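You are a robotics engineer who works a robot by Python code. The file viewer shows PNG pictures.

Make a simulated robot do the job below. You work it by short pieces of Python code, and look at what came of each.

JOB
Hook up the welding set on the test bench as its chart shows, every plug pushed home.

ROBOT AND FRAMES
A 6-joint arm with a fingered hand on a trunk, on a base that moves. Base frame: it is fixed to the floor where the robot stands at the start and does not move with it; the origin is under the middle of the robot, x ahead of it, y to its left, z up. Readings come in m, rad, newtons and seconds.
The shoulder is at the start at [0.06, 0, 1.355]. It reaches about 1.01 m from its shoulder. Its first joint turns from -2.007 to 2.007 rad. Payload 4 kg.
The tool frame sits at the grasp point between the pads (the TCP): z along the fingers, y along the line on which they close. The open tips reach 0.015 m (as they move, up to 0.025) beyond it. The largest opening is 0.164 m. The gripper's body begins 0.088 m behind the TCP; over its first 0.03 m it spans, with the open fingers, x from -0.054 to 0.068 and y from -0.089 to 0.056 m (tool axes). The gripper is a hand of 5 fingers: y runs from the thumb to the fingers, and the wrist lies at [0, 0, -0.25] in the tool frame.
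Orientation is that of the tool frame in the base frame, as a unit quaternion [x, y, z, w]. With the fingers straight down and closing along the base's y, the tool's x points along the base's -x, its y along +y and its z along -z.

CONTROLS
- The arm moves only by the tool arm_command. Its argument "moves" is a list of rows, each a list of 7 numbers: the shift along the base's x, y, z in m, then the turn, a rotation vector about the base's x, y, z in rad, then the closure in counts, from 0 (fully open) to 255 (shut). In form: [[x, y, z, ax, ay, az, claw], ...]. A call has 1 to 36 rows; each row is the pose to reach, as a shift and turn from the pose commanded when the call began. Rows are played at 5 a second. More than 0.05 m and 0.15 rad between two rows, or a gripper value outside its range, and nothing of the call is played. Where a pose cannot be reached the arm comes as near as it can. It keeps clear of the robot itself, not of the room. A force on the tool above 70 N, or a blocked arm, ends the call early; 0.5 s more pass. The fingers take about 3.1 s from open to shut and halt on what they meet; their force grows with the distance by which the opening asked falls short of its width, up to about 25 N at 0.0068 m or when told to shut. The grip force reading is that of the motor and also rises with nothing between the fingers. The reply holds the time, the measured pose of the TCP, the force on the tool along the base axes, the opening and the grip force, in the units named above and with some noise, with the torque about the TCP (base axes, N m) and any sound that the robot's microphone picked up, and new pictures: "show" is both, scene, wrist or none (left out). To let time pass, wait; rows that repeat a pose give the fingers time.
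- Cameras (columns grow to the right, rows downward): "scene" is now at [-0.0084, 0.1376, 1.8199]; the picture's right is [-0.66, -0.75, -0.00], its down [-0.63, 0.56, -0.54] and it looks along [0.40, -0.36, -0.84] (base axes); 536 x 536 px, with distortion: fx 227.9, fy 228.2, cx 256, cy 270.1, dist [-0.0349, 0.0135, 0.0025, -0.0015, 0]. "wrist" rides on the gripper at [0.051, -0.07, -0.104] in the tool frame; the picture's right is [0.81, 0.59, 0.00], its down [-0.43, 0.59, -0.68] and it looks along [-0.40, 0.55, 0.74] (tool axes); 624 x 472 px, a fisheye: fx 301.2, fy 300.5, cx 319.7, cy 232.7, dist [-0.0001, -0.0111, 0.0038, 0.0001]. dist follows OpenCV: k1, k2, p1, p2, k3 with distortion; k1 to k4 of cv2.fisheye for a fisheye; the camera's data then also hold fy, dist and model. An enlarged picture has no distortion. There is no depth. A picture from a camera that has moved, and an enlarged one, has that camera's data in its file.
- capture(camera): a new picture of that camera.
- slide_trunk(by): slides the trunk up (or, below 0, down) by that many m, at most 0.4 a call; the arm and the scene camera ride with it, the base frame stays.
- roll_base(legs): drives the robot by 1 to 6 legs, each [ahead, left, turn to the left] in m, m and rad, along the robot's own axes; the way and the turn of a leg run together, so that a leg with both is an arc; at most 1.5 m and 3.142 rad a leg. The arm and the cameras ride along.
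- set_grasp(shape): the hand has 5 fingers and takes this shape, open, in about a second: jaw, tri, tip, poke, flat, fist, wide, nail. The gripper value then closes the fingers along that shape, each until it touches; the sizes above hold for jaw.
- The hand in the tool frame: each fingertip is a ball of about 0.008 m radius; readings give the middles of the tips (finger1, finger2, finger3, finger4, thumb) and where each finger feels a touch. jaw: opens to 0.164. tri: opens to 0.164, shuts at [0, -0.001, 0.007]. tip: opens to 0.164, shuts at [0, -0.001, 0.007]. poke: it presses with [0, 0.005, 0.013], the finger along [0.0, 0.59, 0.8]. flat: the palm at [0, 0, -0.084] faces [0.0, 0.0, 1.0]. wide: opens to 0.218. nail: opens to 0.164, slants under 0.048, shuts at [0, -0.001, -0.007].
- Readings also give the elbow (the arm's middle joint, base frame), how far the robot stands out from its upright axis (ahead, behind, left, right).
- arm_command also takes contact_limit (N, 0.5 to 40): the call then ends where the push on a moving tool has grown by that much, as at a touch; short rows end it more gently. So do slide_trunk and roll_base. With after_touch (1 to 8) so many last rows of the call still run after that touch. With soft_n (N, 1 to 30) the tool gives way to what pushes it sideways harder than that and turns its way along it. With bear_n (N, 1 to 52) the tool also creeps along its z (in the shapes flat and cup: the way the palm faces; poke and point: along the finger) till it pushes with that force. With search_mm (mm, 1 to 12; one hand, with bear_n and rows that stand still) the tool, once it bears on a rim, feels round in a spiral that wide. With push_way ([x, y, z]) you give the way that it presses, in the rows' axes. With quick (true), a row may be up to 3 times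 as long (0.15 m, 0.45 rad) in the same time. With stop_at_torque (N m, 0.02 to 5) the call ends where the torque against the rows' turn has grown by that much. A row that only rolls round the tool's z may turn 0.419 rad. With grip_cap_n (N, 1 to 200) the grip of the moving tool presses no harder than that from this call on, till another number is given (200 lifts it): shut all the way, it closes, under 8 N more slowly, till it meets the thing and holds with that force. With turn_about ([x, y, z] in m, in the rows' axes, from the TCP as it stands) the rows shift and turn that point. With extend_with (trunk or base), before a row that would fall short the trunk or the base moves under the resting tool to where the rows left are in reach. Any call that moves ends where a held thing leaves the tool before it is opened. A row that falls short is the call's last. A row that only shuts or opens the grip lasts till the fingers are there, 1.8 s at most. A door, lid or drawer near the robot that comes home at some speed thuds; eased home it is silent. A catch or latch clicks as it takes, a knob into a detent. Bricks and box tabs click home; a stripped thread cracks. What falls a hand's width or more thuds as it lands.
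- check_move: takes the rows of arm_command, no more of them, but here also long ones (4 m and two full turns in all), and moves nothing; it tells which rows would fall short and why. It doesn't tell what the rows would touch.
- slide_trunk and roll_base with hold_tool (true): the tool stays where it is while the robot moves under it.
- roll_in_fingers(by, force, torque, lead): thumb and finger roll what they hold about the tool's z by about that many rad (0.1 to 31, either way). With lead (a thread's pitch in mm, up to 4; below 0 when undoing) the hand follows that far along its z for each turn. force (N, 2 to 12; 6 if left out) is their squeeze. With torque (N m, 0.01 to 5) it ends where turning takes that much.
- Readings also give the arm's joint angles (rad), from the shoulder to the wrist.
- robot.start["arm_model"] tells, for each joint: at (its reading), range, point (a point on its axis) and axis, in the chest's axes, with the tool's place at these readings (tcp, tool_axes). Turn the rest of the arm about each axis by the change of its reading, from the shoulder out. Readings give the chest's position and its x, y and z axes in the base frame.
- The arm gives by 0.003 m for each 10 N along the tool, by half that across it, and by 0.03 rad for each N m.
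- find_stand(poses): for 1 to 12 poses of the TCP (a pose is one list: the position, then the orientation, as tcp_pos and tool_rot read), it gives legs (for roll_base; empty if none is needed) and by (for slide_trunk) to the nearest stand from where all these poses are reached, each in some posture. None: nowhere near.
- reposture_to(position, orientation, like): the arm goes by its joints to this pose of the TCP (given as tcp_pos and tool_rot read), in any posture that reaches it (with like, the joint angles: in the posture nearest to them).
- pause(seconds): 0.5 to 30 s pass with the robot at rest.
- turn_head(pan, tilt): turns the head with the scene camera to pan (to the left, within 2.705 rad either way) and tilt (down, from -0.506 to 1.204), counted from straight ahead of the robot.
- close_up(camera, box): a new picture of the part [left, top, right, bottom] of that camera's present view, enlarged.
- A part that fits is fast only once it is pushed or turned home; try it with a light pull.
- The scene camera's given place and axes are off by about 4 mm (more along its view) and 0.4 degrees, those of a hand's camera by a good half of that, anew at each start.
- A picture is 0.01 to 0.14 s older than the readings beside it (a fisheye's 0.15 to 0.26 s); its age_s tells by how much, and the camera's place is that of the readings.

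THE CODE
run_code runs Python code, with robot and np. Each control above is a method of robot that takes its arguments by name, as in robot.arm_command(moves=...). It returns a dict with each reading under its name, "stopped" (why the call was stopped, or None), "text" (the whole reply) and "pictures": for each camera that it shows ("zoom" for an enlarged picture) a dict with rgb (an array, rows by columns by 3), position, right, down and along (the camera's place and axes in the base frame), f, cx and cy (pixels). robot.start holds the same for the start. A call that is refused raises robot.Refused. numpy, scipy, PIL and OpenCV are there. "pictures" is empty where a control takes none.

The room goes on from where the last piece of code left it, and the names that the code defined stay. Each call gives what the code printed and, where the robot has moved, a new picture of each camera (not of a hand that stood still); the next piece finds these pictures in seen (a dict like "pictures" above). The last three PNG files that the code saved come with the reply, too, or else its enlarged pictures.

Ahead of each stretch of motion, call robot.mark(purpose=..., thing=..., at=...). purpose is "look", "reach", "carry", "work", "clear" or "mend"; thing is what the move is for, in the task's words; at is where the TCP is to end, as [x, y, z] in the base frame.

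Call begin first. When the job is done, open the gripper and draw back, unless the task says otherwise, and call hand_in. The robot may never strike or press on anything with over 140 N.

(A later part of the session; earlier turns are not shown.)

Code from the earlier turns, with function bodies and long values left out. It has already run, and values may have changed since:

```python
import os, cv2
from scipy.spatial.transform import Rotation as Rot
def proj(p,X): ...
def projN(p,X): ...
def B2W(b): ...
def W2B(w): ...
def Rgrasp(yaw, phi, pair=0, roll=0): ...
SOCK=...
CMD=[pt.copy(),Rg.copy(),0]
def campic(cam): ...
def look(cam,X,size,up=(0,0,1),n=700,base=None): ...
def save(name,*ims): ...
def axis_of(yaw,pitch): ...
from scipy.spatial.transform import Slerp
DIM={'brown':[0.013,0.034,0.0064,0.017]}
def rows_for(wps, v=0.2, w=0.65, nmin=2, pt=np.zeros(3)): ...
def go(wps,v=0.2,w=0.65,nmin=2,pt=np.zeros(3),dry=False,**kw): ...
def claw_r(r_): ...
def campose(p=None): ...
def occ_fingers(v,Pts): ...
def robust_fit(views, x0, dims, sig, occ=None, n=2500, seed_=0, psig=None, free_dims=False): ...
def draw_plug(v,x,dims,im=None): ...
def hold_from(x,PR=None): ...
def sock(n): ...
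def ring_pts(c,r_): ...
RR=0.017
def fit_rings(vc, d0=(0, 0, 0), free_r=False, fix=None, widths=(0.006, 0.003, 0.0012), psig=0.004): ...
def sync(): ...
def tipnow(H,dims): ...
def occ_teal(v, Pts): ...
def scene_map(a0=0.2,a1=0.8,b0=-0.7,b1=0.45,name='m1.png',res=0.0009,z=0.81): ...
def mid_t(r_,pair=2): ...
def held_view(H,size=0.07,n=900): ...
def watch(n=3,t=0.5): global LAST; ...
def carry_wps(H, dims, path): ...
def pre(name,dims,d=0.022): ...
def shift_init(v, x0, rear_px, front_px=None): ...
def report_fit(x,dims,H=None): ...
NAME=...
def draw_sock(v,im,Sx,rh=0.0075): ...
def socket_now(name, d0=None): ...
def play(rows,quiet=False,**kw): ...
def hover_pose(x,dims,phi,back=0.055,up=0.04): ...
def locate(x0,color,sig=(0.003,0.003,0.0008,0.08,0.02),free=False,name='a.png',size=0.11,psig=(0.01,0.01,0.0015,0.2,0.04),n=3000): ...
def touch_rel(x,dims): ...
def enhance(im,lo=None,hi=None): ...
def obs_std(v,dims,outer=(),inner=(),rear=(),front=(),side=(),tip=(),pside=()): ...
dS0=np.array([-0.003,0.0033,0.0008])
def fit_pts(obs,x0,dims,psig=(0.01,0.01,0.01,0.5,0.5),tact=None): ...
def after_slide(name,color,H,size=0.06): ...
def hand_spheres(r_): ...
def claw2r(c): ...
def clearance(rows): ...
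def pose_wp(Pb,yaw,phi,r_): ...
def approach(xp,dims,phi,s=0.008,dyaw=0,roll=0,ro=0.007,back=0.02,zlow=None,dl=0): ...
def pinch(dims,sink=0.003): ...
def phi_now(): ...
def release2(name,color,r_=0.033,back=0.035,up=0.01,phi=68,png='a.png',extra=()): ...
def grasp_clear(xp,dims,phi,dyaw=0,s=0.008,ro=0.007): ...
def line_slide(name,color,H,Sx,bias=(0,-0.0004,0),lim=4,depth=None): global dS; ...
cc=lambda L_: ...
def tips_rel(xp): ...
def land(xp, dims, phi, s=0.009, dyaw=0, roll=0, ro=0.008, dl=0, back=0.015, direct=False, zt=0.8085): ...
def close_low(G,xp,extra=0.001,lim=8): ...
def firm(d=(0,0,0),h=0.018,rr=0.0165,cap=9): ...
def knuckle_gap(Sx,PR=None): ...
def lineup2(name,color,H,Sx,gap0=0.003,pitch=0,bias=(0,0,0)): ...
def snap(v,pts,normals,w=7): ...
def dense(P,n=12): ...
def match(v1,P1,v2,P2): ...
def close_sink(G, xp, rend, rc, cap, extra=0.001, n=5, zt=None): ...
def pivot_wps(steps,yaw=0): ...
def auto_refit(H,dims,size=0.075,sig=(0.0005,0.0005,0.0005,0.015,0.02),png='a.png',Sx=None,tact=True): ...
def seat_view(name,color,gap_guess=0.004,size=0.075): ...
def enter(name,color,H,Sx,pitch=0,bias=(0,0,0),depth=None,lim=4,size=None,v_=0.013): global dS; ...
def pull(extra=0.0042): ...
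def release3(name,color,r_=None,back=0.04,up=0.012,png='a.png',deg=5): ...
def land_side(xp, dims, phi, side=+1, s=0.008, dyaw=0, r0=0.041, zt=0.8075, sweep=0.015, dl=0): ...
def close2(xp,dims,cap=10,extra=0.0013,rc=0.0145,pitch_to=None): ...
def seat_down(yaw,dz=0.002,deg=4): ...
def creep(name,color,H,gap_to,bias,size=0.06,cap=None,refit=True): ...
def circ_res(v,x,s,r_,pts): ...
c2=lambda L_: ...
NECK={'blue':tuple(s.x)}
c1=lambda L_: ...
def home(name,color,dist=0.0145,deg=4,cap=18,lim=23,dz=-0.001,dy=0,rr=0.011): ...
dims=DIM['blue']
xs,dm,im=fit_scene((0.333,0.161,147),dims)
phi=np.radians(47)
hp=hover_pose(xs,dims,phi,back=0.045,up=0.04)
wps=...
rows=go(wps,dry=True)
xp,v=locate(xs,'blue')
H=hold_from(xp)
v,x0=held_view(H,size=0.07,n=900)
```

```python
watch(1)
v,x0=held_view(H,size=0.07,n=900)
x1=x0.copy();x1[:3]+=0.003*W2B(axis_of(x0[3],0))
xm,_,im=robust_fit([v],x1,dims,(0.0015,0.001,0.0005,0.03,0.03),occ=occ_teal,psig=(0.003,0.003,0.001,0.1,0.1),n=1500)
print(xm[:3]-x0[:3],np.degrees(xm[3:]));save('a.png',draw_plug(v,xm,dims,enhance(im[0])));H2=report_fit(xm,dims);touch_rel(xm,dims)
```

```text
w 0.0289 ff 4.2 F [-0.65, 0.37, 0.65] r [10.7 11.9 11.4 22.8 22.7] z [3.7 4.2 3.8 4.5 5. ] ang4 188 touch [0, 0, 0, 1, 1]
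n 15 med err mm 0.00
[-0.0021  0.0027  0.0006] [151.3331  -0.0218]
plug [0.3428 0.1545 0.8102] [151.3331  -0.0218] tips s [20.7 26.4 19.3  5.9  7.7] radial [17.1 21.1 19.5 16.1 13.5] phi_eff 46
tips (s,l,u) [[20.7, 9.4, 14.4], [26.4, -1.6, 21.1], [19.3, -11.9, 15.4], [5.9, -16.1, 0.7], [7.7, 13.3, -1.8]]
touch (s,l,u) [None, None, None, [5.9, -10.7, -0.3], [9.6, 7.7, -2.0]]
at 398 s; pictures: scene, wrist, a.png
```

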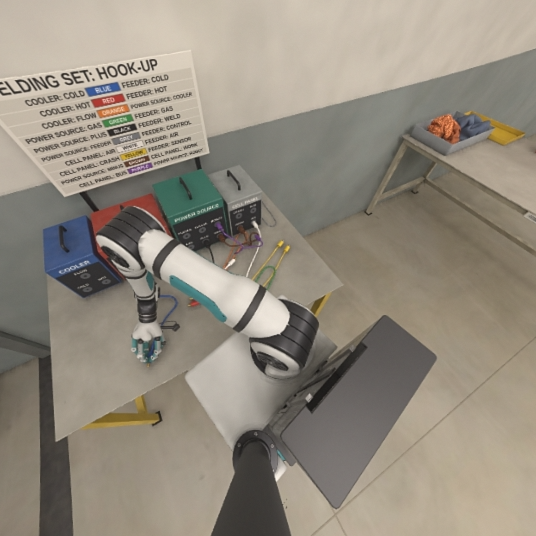

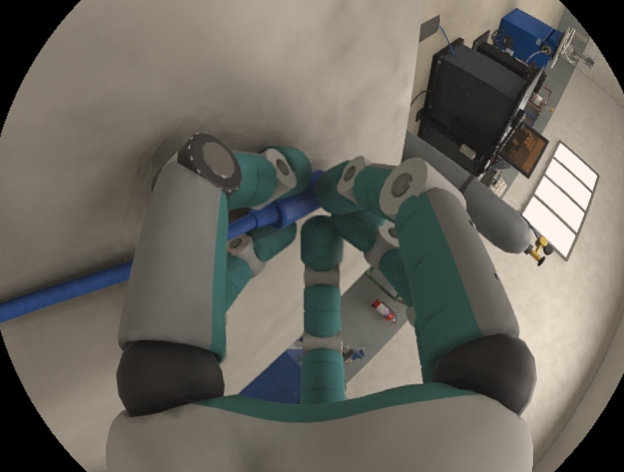

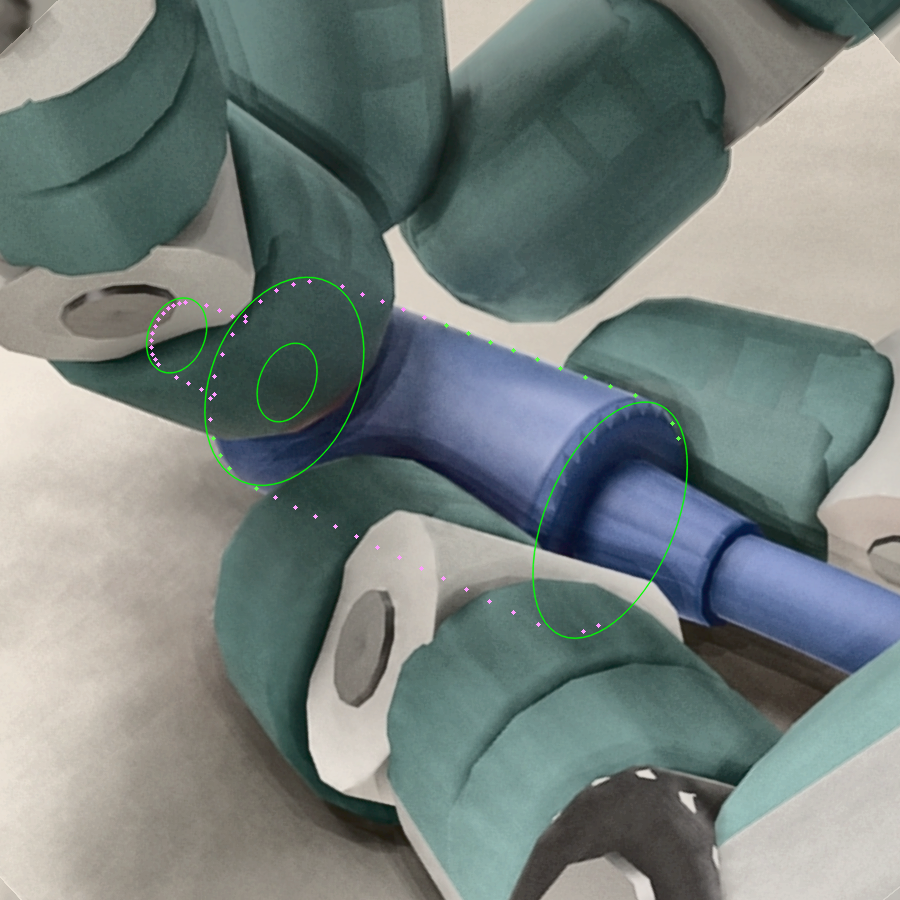

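```python
play([[0,0,0,0,0,0,CMD[2]]]*2,grip_cap_n=13,quiet=True);watch(1);touch_rel(xm,dims);print(CMD[2])
v,x0=held_view(H2,size=0.07,n=700);save('a.png',draw_plug(v,x0,dims,enhance(v['rgb'])))
L=scene_map(0.2,0.8,-0.7,0.45)
```

```text
w 0.0267 ff 5.5 F [-0.12, -0.03, 0.08] r [ 8.7 10.9  9.2 22.3 22.6] z [3.4 3.3 3.1 4.7 4.7] ang4 186 touch [0, 0, 0, 1, 1]
tips (s,l,u) [[20.0, 7.3, 14.2], [24.9, -2.0, 20.8], [17.6, -10.0, 14.3], [6.4, -16.2, 0.9], [7.3, 13.1, -1.8]]
touch (s,l,u) [None, None, None, [6.4, -10.3, 0.1], [8.7, 6.8, -1.4]]
235.0
at 399 s; pictures: scene, wrist, a.png, m1.png
```

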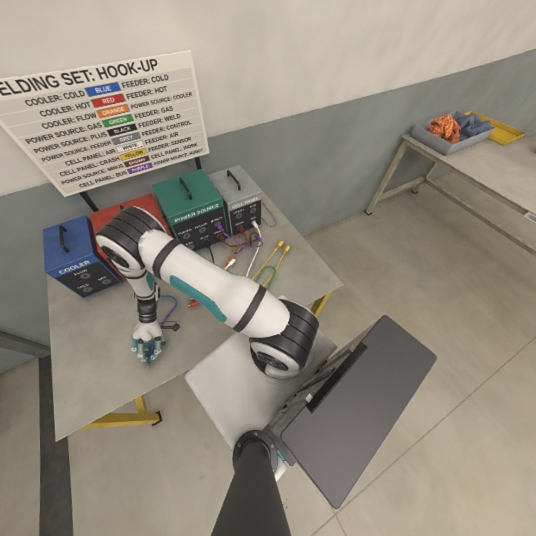

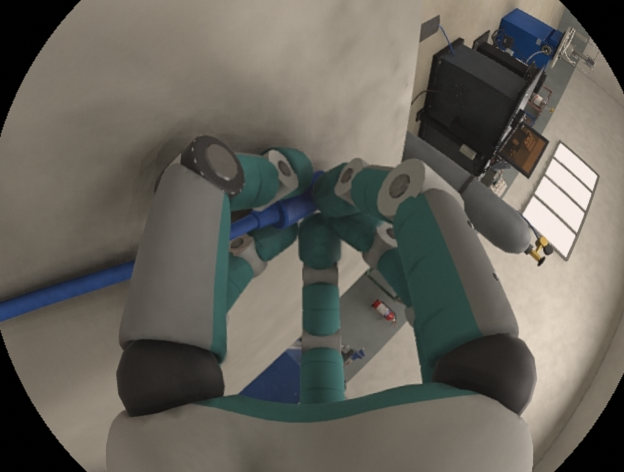

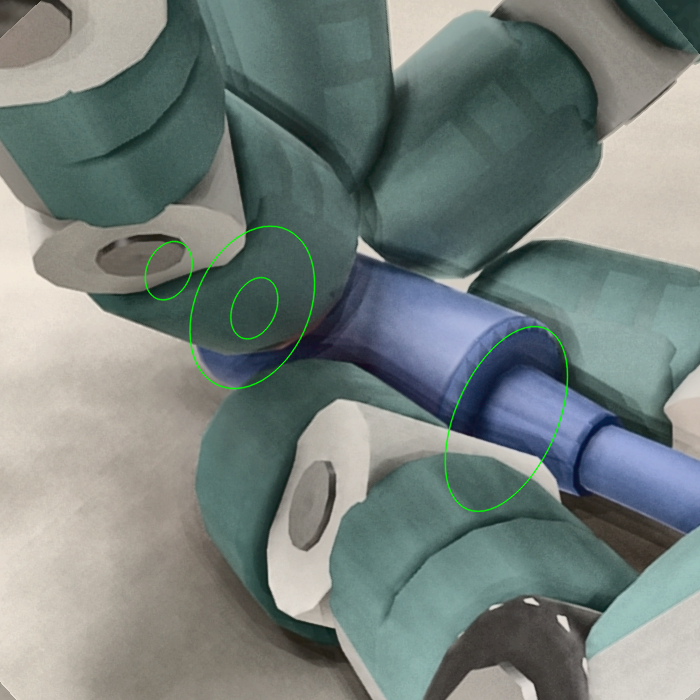

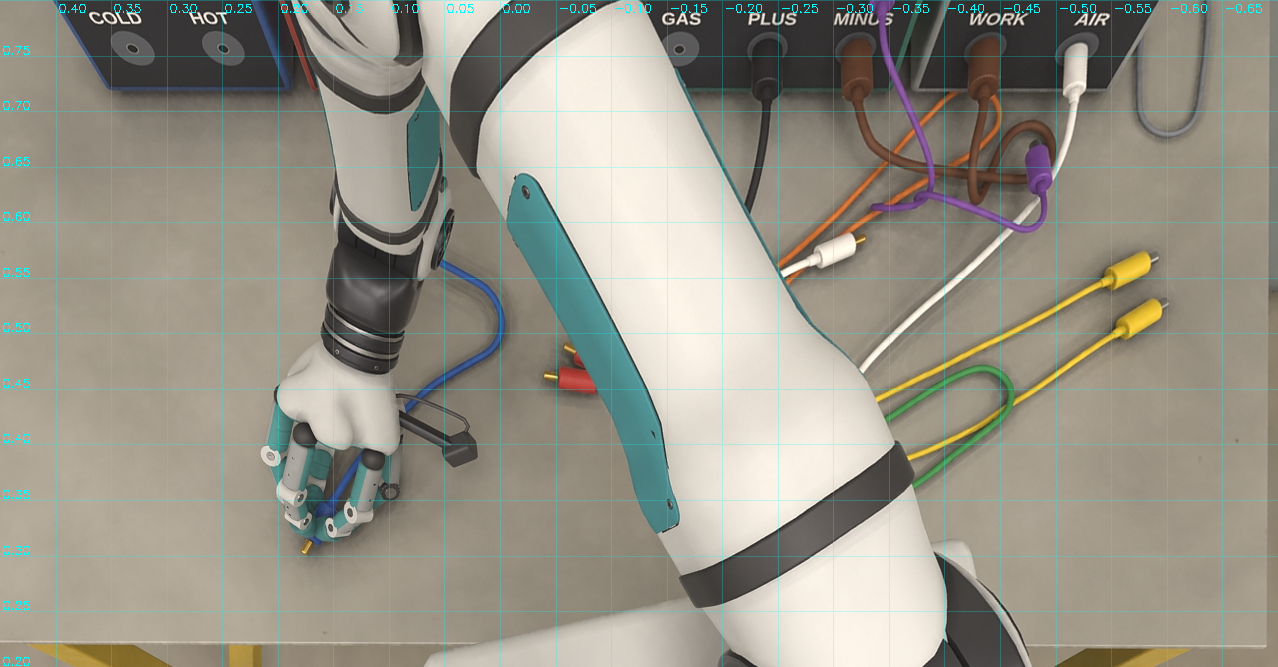

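```python
sync();H=hold_from(xm)
P0=pre('cool_cold',dims,0.016)
wps=carry_wps(H,dims,[(xm[:3]+[0,0.004,0.014],149,0),([0.365,0.215,0.836],120,0),([0.44,0.278,0.845],72,0),([0.54,0.306,0.852],28,0),([0.615,0.312,0.856],4,0),(P0,0,0)])
rows=go(wps,v=0.13,w=0.5,pt=H[0],dry=True);print(clearance(rows)[2:].min(0),len(rows));print(robot.check_move(moves=rows[:36].tolist())['text'][:200])
```

```text
rows 29 maxerr 8.572334709725992e-06 margins [1.1856 1.2824 0.6234 0.7355 0.4613 2.0236] min|q6| 0.45979604411818137 end [-0.7152  1.3959  0.8577  2.0142 -0.781  -0.6643]
[0.0177 0.0188] 29
every row is in reach
fingertips at the last pose, as now bent (base frame): [[0.722, 0.17, 0.87], [0.725, 0.159, 0.877], [0.716, 0.153, 0.87], [0.704, 0.149, 0.857], [0.712, 0.178, 0.854]]
at 399 s; pictures: scene, wrist
```

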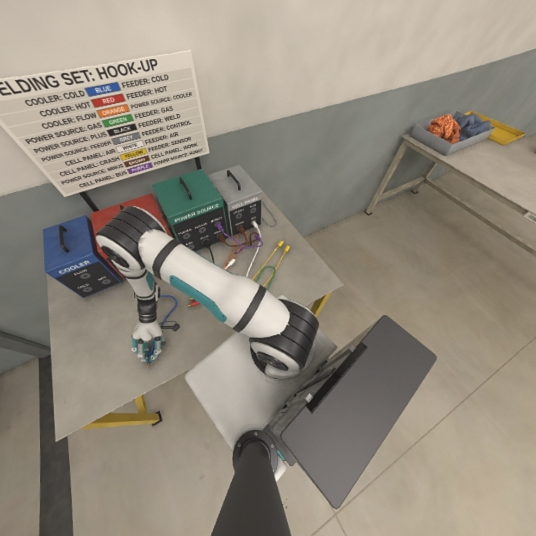

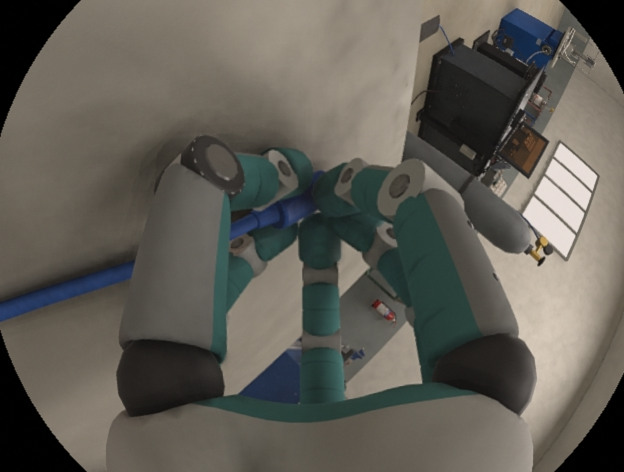

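```python
robot.mark(purpose='carry',thing='blue plug to '+NAME['cool_cold'],at=wps[-1][0].tolist())
go(wps,v=0.13,w=0.5,pt=H[0],quiet=True);watch(1)
v,x0=held_view(H,size=0.06,n=1000);save('a.png',draw_plug(v,x0,dims,enhance(v['rgb'])));touch_rel(x0,dims)
```

```text
w 0.0259 ff 9.0 F [0.03, -0.12, -0.22] r [ 7.4  8.5  8.5 20.8 21.1] z [1.2 3.3 1.4 3.5 4.9] ang4 182 touch [0, 0, 0, 1, 1]
tips (s,l,u) [[16.5, 6.7, 13.7], [23.3, -1.4, 19.0], [15.1, -9.1, 14.1], [7.1, -16.2, 3.4], [8.5, 12.5, -0.9]]
touch (s,l,u) [None, None, None, [7.4, -10.9, 1.3], [9.2, 7.2, -0.7]]
at 406 s; pictures: scene, wrist, a.png
```

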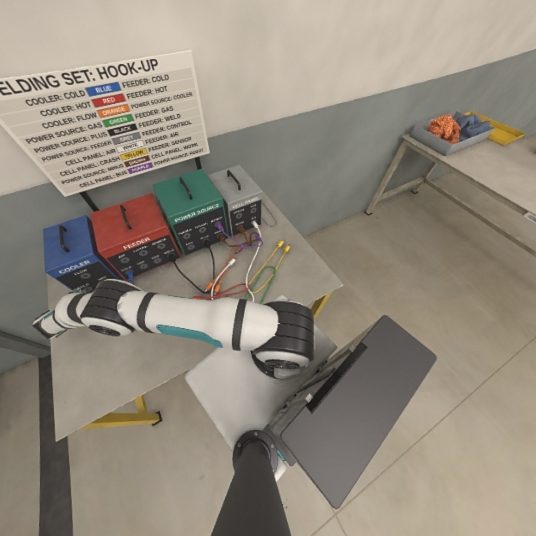

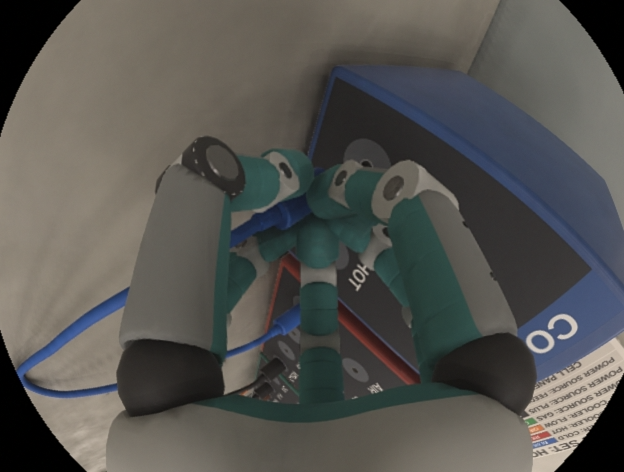

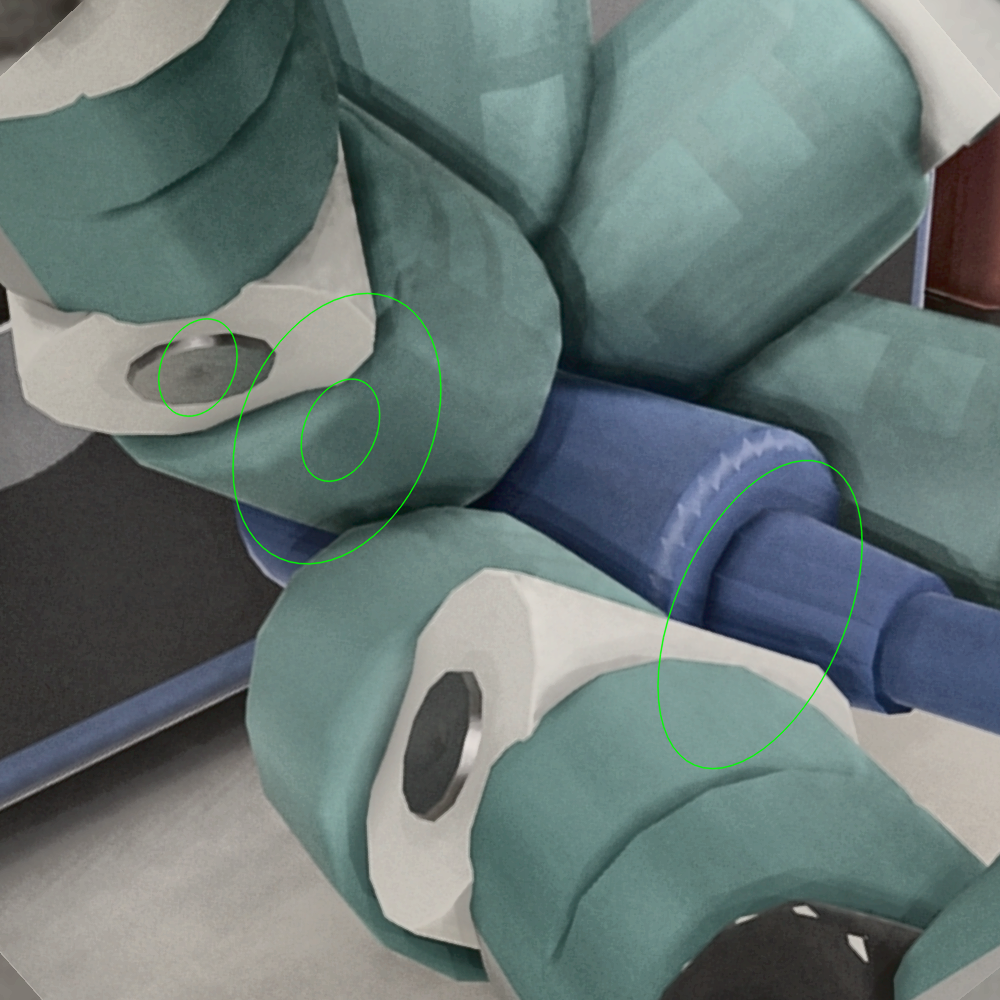

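```python
side=snap(v,[(590,379),(630,387),(670,396),(710,405),(745,414)],(0.22,-1),w=5)
outer=snap(v,[(800,432),(822,452),(835,480),(838,497)],[(0.55,-0.85),(0.8,-0.6),(1,-0.25),(1,0)],w=6)
front=snap(v,[(239,525),(246,546),(258,566),(275,582)],[(-1,0.15),(-0.9,0.45),(-0.75,0.65),(-0.6,0.8)],w=6)
rear=[(770,437),(730,462),(700,492),(675,530),(662,570)]
neck=snap(v,[(900,604),(882,632),(876,665),(880,693)],[(-0.7,-0.7),(-0.95,-0.3),(-1,0),(-0.95,0.3)],w=8)
obs=obs_std(v,dims,outer=outer,rear=rear,front=front,side=side)+[(v,('c',)+NECK['blue'],neck)]
x=fit_pts(obs,shift_init(v,x0,(745,585),(340,450)),dims,tact=(-0.0018,0.0004));H=report_fit(x,dims);touch_rel(x,dims)
def draw_pts(im,obs):
    im=im.copy()
    for v_,k,pts in obs:
        for p in pts:cv2.circle(im,(int(round(p[0])),int(round(p[1]))),3,(255,0,0),-1)
    return im
def draw_neck(v,x,im,nk):
    t=np.linspace(0,2*np.pi,60);f=axis_of(x[3],x[4]);e1=np.cross(f,[0,0,1]);e1/=np.linalg.norm(e1);e2=np.cross(f,e1)
    uv=np.stack(projN(v,B2W(x[:3])+nk[0]*f+nk[1]*(np.cos(t)[:,None]*e1+np.sin(t)[:,None]*e2)),-1);im=im.copy()
    cv2.polylines(im,[np.round(uv*8).astype(np.int32)],True,(0,255,0),1,cv2.LINE_AA,3);return im
save('a.png',draw_pts(draw_neck(v,x,draw_plug(v,x,dims,enhance(v['rgb'])),NECK['blue']),obs))
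Sx=socket_now('cool_cold',dS0);dS=Sx-sock('cool_cold');print('tip-S',tipnow(H,dims)-Sx,knuckle_gap(Sx))
vv=look('wrist',B2W(Sx),0.07,n=600);save('b.png',draw_sock(vv,enhance(vv['rgb']),Sx,0.0042))
```

```text
rms 0.67 sd [0.0001 0.0002 0.     0.0054 0.0076]
plug [0.6489 0.3137 0.8575] [ 0.3615 -5.277 ] tips s [15.5 21.8 14.1  7.1  8.9] radial [14.7 19.4 16.9 17.2 11.8] phi_eff 52
tips (s,l,u) [[15.5, 5.8, 13.4], [21.8, -2.2, 19.3], [14.1, -9.9, 13.6], [7.1, -17.1, 2.3], [8.9, 11.7, -1.9]]
touch (s,l,u) [None, None, None, [7.6, -11.8, 0.2], [9.7, 6.4, -1.6]]
Traceback (most recent call last):
  File "code73", line 4, in socket_now
    d_,vc,used=see_rings(d0=dS if d0 is None else d0);c=sock(name)
               ~~~~~~~~~^^^^^^^^^^^^^^^^^^^^^^^^^^^^^
  File "code37", line 11, in see_rings
    z,st=fit_rings(vc,d0)
         ~~~~~~~~~^^^^^^^
  File "code36", line 25, in fit_rings
    s=least_squares(res,z,x_scale=1e-3);z=s.x
  File "code36", line 24, in res
    return np.r_[np.concatenate(out),(y[:3]-d0)/np.array(fix or[psig]*3),(y[3]-RR)/(1e-2 if free_r else 1e-6)]
                 ~~~~~~~~~~~~~~^^^^^
ValueError: need at least one array to concatenate
at 406 s; pictures: a.png
```

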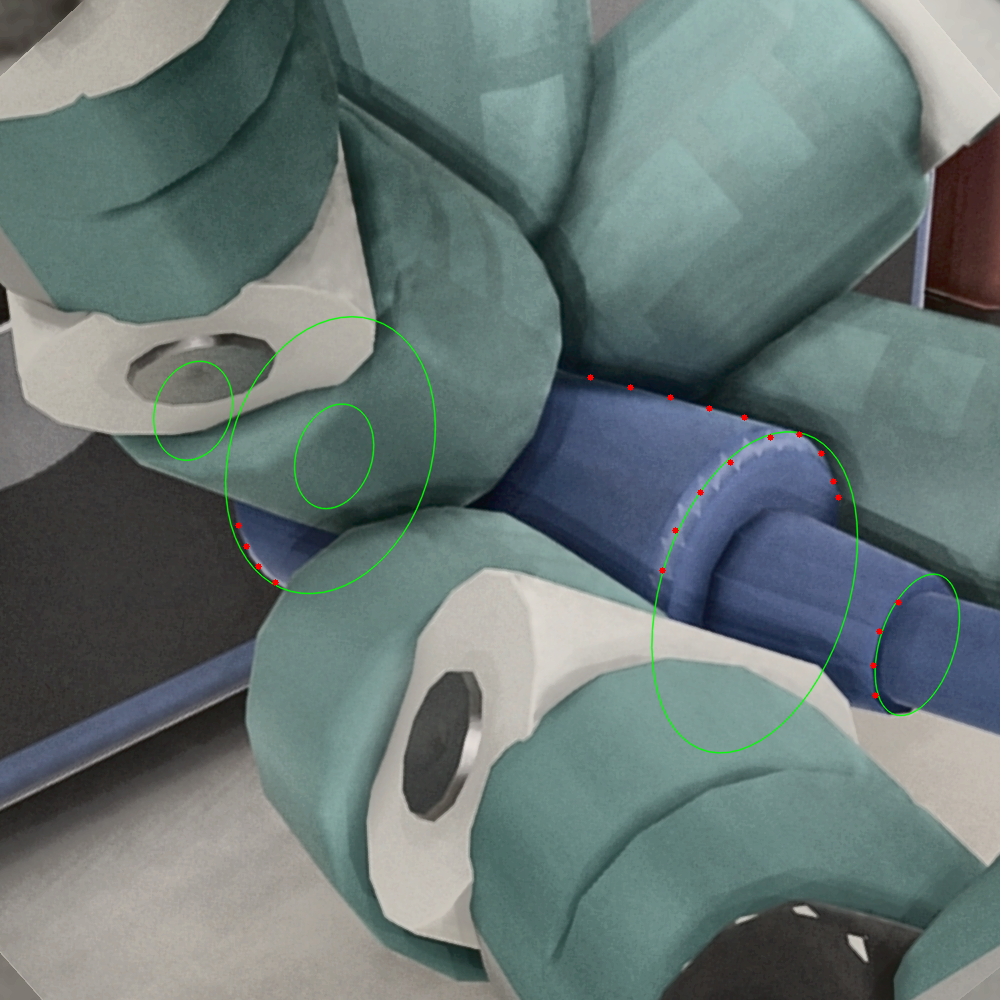

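```python
c=sock('cool_cold');vv=look('wrist',B2W(c+dS),0.06,n=700);vh=look('wrist',B2W(sock('cool_hot')+dS),0.06,n=700)
save('b.png',draw_sock(vv,enhance(vv['rgb']),c+dS,0.0042),draw_sock(vh,enhance(vh['rgb']),sock('cool_hot')+dS,0.0042));print(dS)
```

```text
[-0.001   0.0046  0.0015]
at 406 s; pictures: b.png
```

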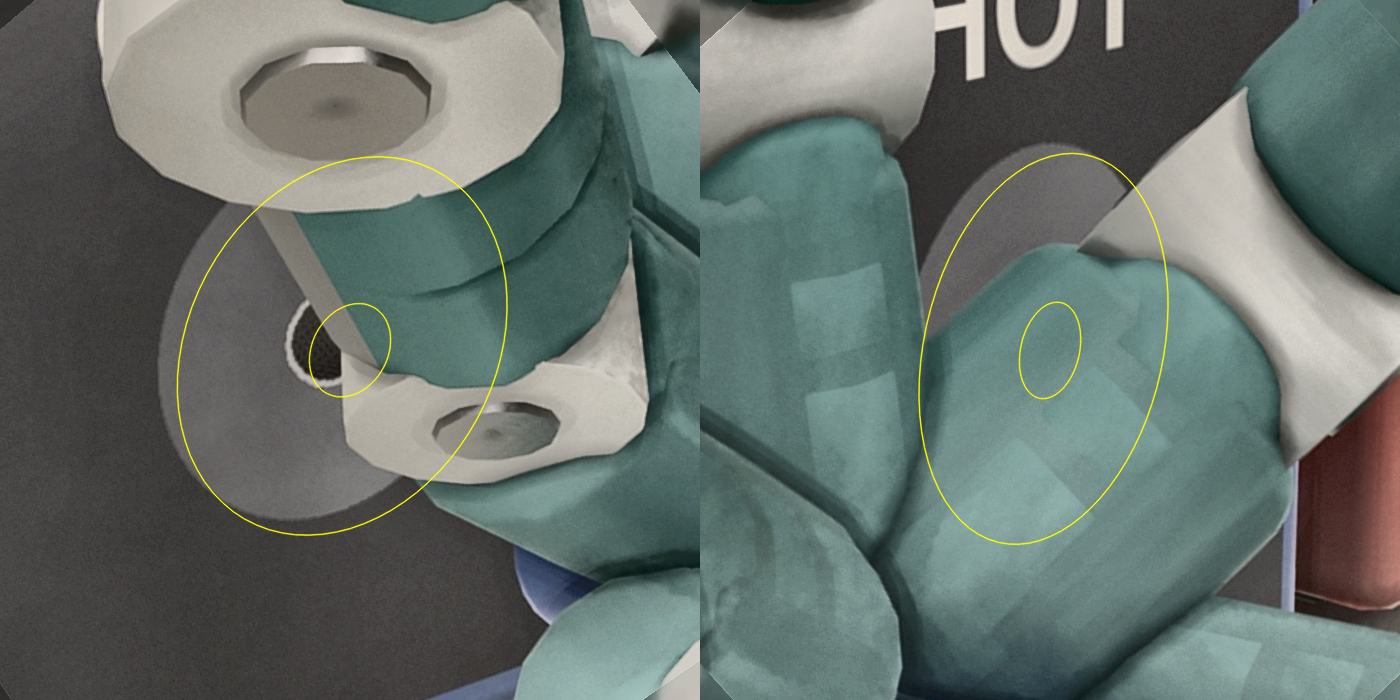

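```python
vf=look('wrist',B2W(sock('cool_flow')+dS),0.06,n=700)
for V in ([(vv,c)],[(vv,c),(vh,sock('cool_hot'))],[(vv,c),(vh,sock('cool_hot')),(vf,sock('cool_flow'))]):
    z,st=fit_rings(V,dS,widths=(0.004,0.002,0.001));print(z,st)
z,st=fit_rings([(vv,c),(vh,sock('cool_hot'))],dS,widths=(0.004,0.002,0.001))
save('b.png',draw_sock(vv,enhance(vv['rgb']),c+z[:3],0.0042),draw_sock(vh,enhance(vh['rgb']),sock('cool_hot')+z[:3],0.0042),draw_sock(vf,enhance(vf['rgb']),sock('cool_flow')+z[:3],0.0042))
print(c,sock('cool_hot'),sock('f_cold'))
```

```text
[-0.      0.0058  0.0029  0.017 ] [(36, 0.03)]
[0.0006 0.0054 0.0024 0.017 ] [(36, 0.06), (22, 0.24)]
[0.0006 0.0054 0.0024 0.017 ] [(36, 0.06), (22, 0.24), (0, None)]
[0.717  0.3093 0.855 ] [0.717  0.2317 0.855 ] [0.717  0.1321 0.855 ]
at 406 s; pictures: none, as the robot has not moved
```

```python
def see_rings(names=None,d0=(0,0,0),verbose=True):
    p=campic('wrist');PR=campose(p);d0=np.array(d0,float)
    for th in(0.6,0.9):
        vc=[];used=[]
        for n in names or SOCK:
            c=sock(n);X=B2W(c+d0);u=proj(p,X);d=np.linalg.norm(X-p['position'])
            if d>0.26 or not(25<u[0]<600 and 20<u[1]<390) or np.hypot(u[0]-320,u[1]-233)>300:continue
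            v_={'position':p['position'],'tool':PR}
            if occ_fingers(v_,ring_pts(c+d0,RR)).mean()>th:continue
            vc.append((look('wrist',X,0.06,n=420,base=p),c));used.append(n)
        if len(vc)>=2:break
    if not vc:print('no rings');return d0,vc,used
    z,st=fit_rings(vc,d0,psig=0.004 if th<0.7 else 0.0012)
    if verbose:print('rings shift',z[:3],dict(zip(used,st)))
    return z[:3],vc,used
dS=np.array([0.0002,0.0056,0.0027]);Sx=c+dS
bias=np.array([0,-0.0004,-0.0002])
lineup2('cool_cold','blue',H,Sx,gap0=0.0045,pitch=0,bias=bias)
Sx=socket_now('cool_cold');print('e',tipnow(H,dims)-Sx-bias,knuckle_gap(Sx))
v,x0=held_view(H,size=0.06,n=1000)
save('a.png',draw_sock(v,draw_neck(v,x0,draw_plug(v,x0,dims,enhance(v['rgb'])),NECK['blue']),Sx,0.0042))
```

```text
finger gaps at lineup [25.5 16.8 26.9 33.9 32.1]
w 0.0267 ff 8.5 F [0.11, -0.05, -0.26] r [ 7.4  8.5  8.5 21.4 21.1] z [1.2 3.3 1.4 3.5 4.9] ang4 185 touch [0, 0, 0, 1, 1]
rings shift [-0.0006  0.0048  0.0021] {'cool_cold': (35, 0.02)}
own ring [-0.0006  0.0048  0.0021] [(35, 0.02)]
e [-0.0059 -0.0003  0.0004] [26.9 18.2 28.4 36.1 33.4]
at 408 s; pictures: scene, wrist, a.png
```

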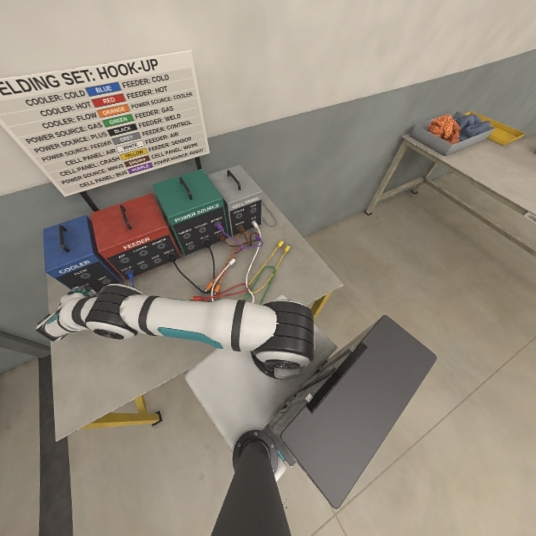

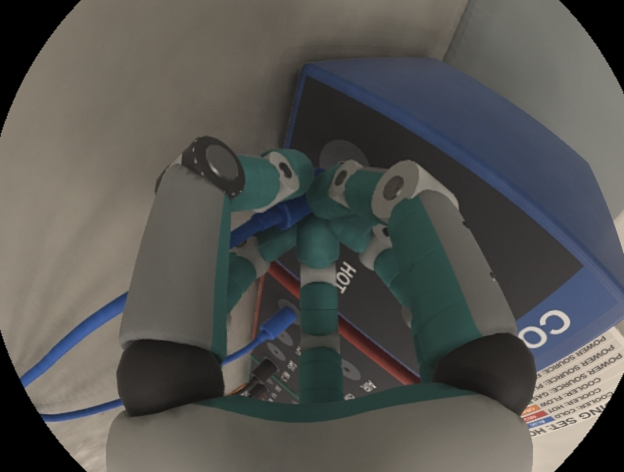

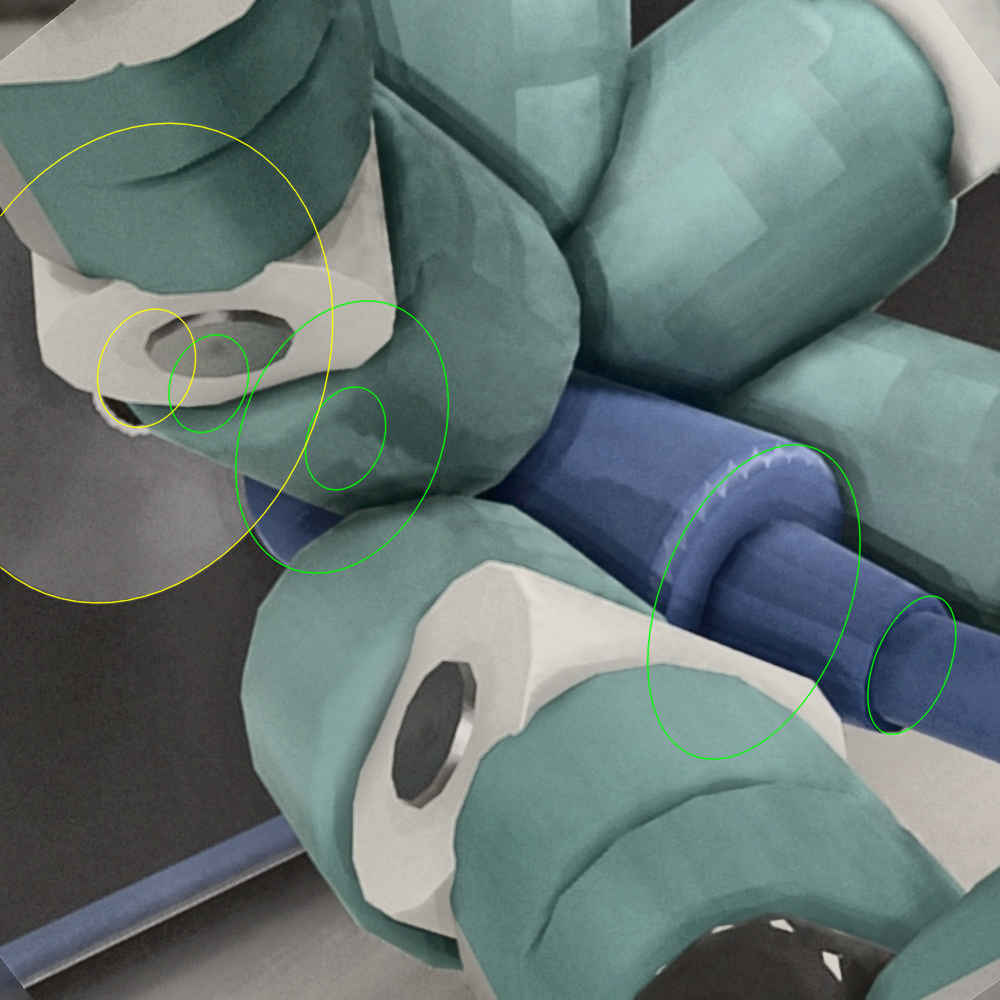

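```python
dS=Sx-c
def slide(name,color,H,Sx,bias,depth=0.0085,lim=2.5,pitch=0,v_=0.01):
    dims=DIM[color];e=np.mean([tipnow(H,dims) for i in range(2)],0)-Sx-np.array(bias);sync();p0=CMD[0].copy();c=-e*[0,1,1]
    r=go([(p0+B2W(c+[max(0.0005,-e[0]-0.002),0,0]),CMD[1],CMD[2]),(p0+B2W(c+[depth-e[0],0,depth*np.tan(np.radians(pitch))*0.7]),CMD[1],CMD[2])],v=v_,contact_limit=lim,quiet=True)
    print('e',e,'F',W2B(r['wrist_force']))
    if r['stopped']:sync()
    watch(1);Sx=socket_now(name);v,x0=held_view(H,size=0.06,n=900);print('tip-S if unmoved in hand',tipnow(H,dims)-Sx,'finger gaps',knuckle_gap(Sx))
    im=draw_plug(v,x0,dims,enhance(v['rgb']))
    if color in NECK:im=draw_neck(v,x0,im,NECK[color])
    save('a.png',draw_sock(v,im,Sx,dims[2]+0.0008));return Sx,v
Sx,v=slide('cool_cold','blue',H,Sx,bias)
```

```text
STOPPED stopped in row 8: the force on the tool changed by as much as was asked; the commanded pose now lies on the row's line, as far along as the tool got
e [-0.0059 -0.0003  0.0004] F [ 0.0214 -0.0977 -0.3   ]
w 0.0264 ff 8.9 F [-0.31, -0.74, -0.27] r [ 6.6  8.7  8.5 21.8 21.1] z [2.1 2.8 1.4 5.3 4.9] ang4 186 touch [0, 0, 0, 1, 1]
rings shift [0.0004 0.0068 0.0015] {'cool_cold': (24, 0.12), 'cool_flow': (13, 0.16)}
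own ring [0.0004 0.007  0.0018] [(22, 0.03)]
tip-S if unmoved in hand [0.0047 0.0002 0.0008] finger gaps [15.9  7.8 17.8 24.4 22.8]
at 410 s; pictures: scene, wrist, a.png
```

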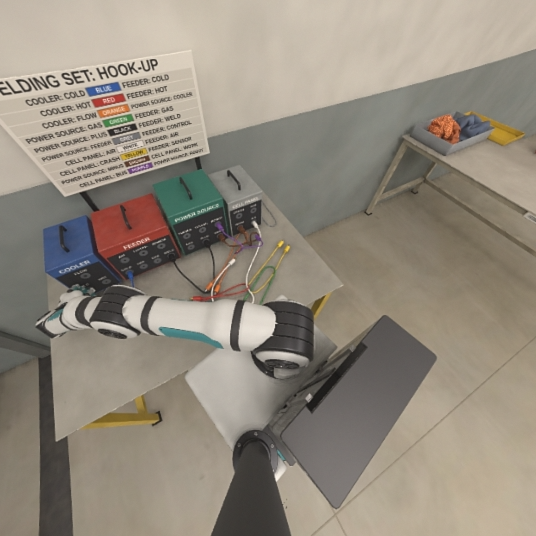

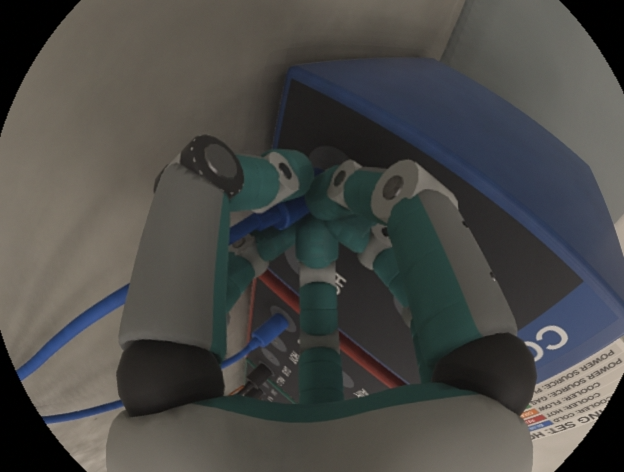

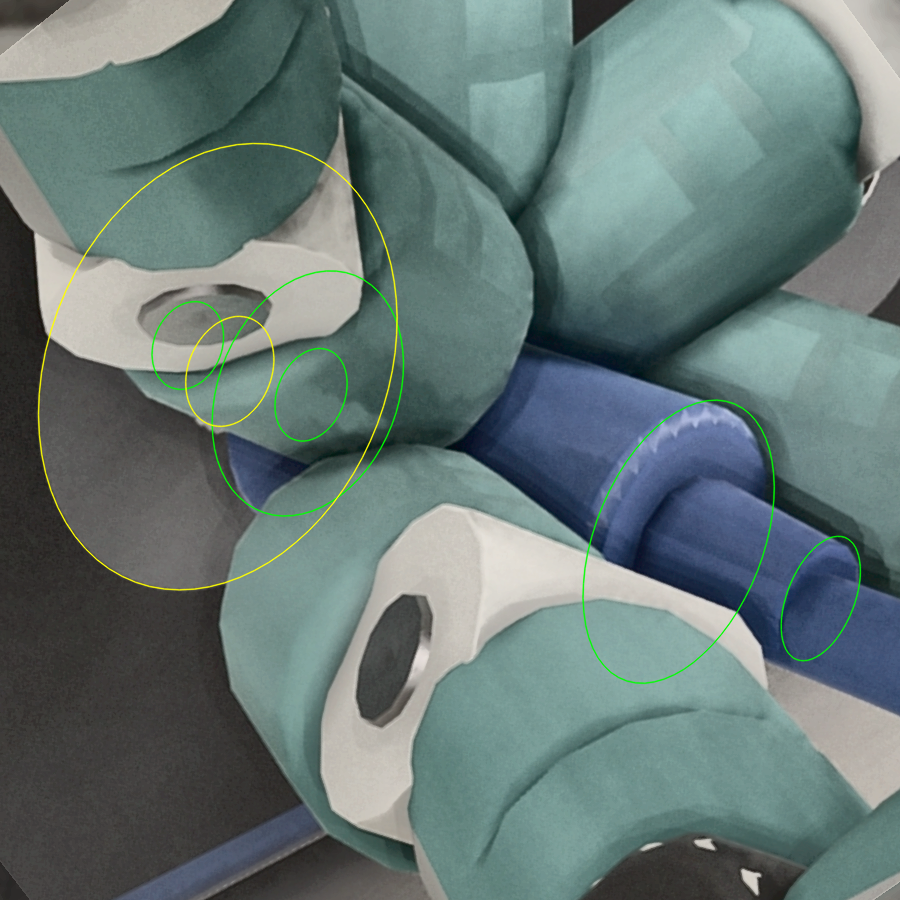

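```python
print(phi_now())
wps,pt=pivot_wps([((0.003,0,-0.0002),2,None),((0.0062,0,-0.0004),4,None)])
r=go(wps,v=0.012,w=0.12,pt=pt,contact_limit=4,quiet=True);print(W2B(r['wrist_force']))
if r['stopped']:sync()
watch(1);Sx=c+np.array([0.0,0.0056,0.0022])
v,x0=held_view(H,size=0.06,n=900);print(tipnow(H,dims)-Sx,knuckle_gap(Sx),phi_now(),x0[:3]-Sx)
x1=np.r_[x0[:3],0,0]
save('a.png',draw_sock(v,draw_neck(v,x1,draw_plug(v,x1,dims,enhance(v['rgb'])),NECK['blue']),Sx,0.0042))
```

```text
51.77580960847131
STOPPED stopped in row 4: the force on the tool changed by as much as was asked; the commanded pose now lies on the row's line, as far along as the tool got
[ 2.1583 -0.0399  1.2   ]
w 0.027 ff 13.0 F [2.63, -0.77, 0.36] r [ 8.   7.5  8.5 21.5 21.4] z [2.  1.7 1.4 3.7 3.7] ang4 185 touch [0, 0, 0, 1, 1]
[ 0.0081 -0.0007 -0.0001] [13.7  8.1 15.1 22.1 20.2] 54.990499450603885 [-0.0398 -0.0005 -0.0029]
at 412 s; pictures: scene, wrist, a.png
```

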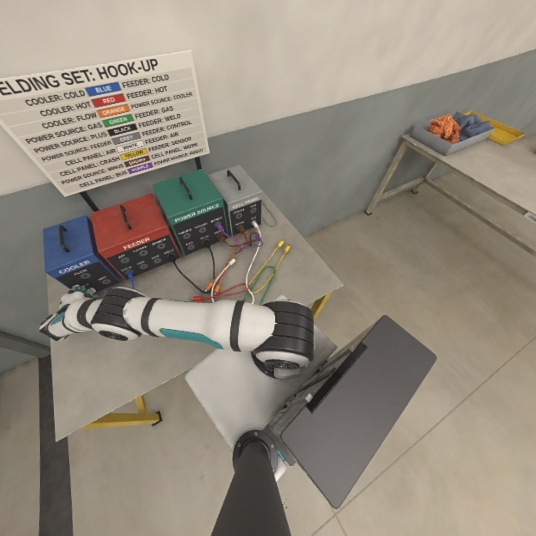

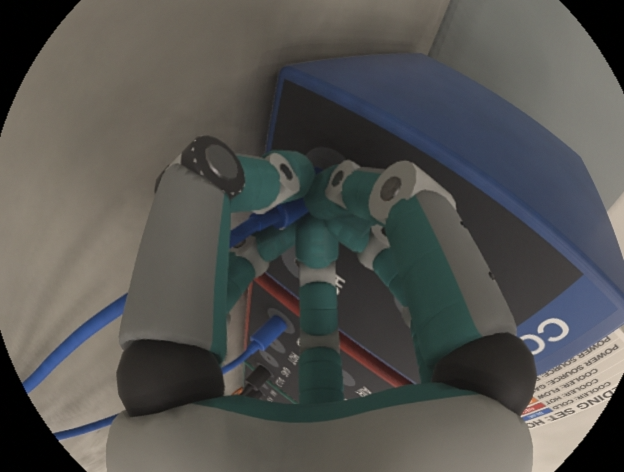

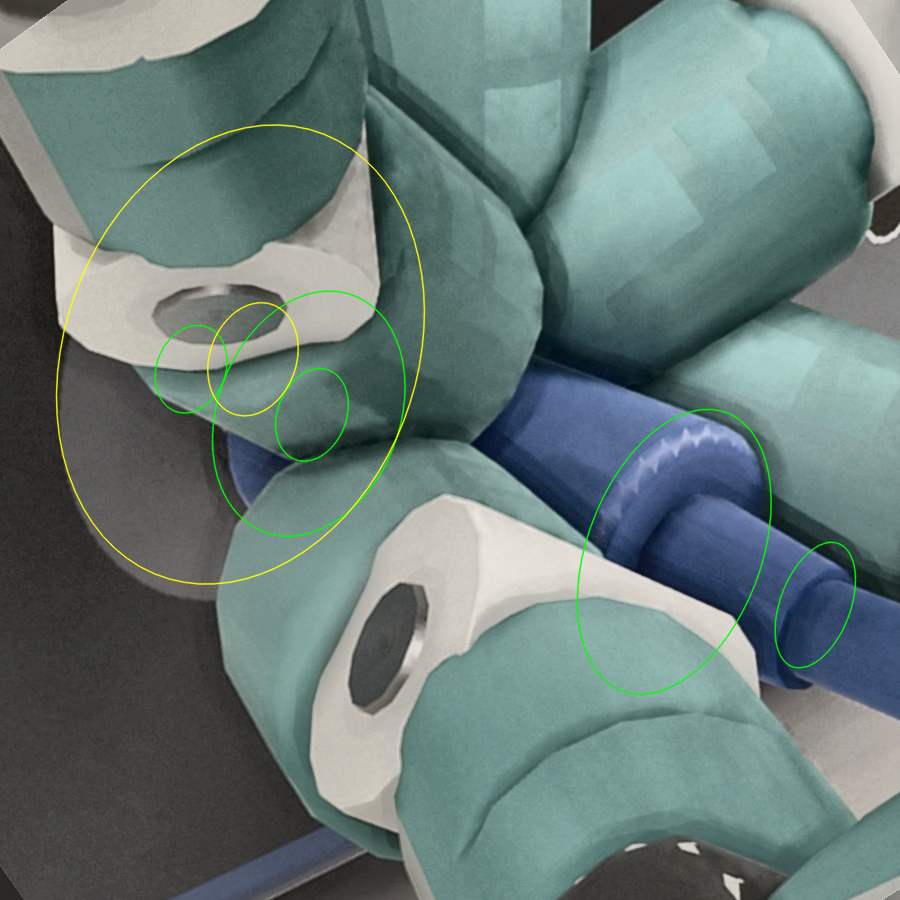

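```python
vv=look('wrist',B2W(Sx),0.06,n=420);z,st=fit_rings([(vv,c)],Sx-c,fix=[0.0004,0.0012,0.0012],widths=(0.002,0.001));print(z,st);Sx=c+z[:3];dS=z[:3]
def regrip_wps(Sx,dims,gap_,phi=np.radians(63),s=0.013,dz=-0.001,relax=0.001):
    R=Rgrasp(0,phi,2,0);ct=np.array([0,0,0.007]);ro=dims[0]+0.0165;sync();C=Sx+[-gap_-dims[1]+s,-0.001,dz]
    Rm=Slerp([0,1],Rot.from_matrix([CMD[1],R]))(0.3).as_matrix();c0=CMD[0]+CMD[1]@ct
    return [(c0+B2W([-relax,0,0])-Rm@ct,Rm,claw_r(ro-0.002)),(B2W(C)-R@ct,R,claw_r(ro))],ct
wps,ct=regrip_wps(Sx,dims,0.006)
rows=rows_for(wps,0.04,0.4,2,ct);print(clearance(rows)[:,1]+Sx[0]-0.714,rows[:,6]);print(W2B(CMD[0]+CMD[1]@ct)-Sx)
```

```text
[-0.0002  0.0055  0.001   0.017 ] [(21, 0.02)]
[ 0.     -0.0012 -0.0012  0.0022  0.004 ] [230. 217. 205. 202. 201.]
[-0.0208 -0.0025  0.0098]
at 412 s; pictures: 2101_zoom.png
```

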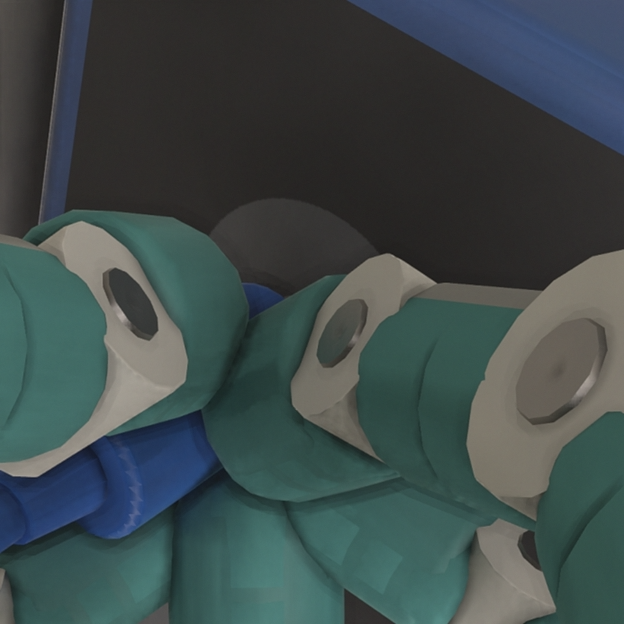

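```python
def regrip2(name,color,Sx,gap_,phi=np.radians(63),s=0.013,dz=-0.001,relax=0.0015,k=0.55):
    dims=DIM[color];R=Rgrasp(0,phi,2,0);ct=np.array([0,0,0.007]);ro=dims[0]+0.0165;sync();C=Sx+[-gap_-dims[1]+s,-0.001,dz]
    Rm=Slerp([0,1],Rot.from_matrix([CMD[1],R]))(k).as_matrix();c0=CMD[0]+CMD[1]@ct
    robot.mark(purpose='work',thing='push %s plug home in %s'%(color,NAME[name]),at=(B2W(C+[gap_,0,0])-R@ct).tolist())
    go([(c0+B2W([-relax,0,0])-Rm@ct,Rm,claw_r(ro-0.001)),(B2W(C)-R@ct,R,claw_r(ro))],v=0.03,w=0.4,pt=ct,quiet=True,grip_cap_n=200)
    play([[0,0,0,0,0,0,255]]*2,quiet=True);watch(1)
    x=np.r_[Sx+[-gap_-dims[1],0,-0.001],0,0.02];touch_rel(x,dims)
    v=look('wrist',B2W(Sx+[-0.025,0,0]),0.075,n=700);save('a.png',draw_sock(v,draw_plug(v,x,dims,enhance(v['rgb'])),Sx,dims[2]+0.0008))
regrip2('cool_cold','blue',Sx,0.0062)
```

```text
w 0.0158 ff 24.7 F [0.4, 0.48, 5.87] r [ 7.5 10.1 15.2 21.8 12.8] z [6.9 5.4 5.3 6.7 5.8] ang4 199 touch [1, 1, 1, 1, 1]
tips (s,l,u) [[13.2, 5.7, 4.1], [15.9, -2.9, 12.6], [13.7, -15.9, 8.6], [4.2, -14.3, -12.6], [7.0, 6.4, -5.3]]
touch (s,l,u) [[12.9, 1.4, 2.8], [20.2, -4.1, 6.8], [14.2, -13.1, 5.2], [4.6, -12.4, -8.6], [7.1, 2.0, -2.9]]
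at 415 s; pictures: scene, wrist, a.png
```

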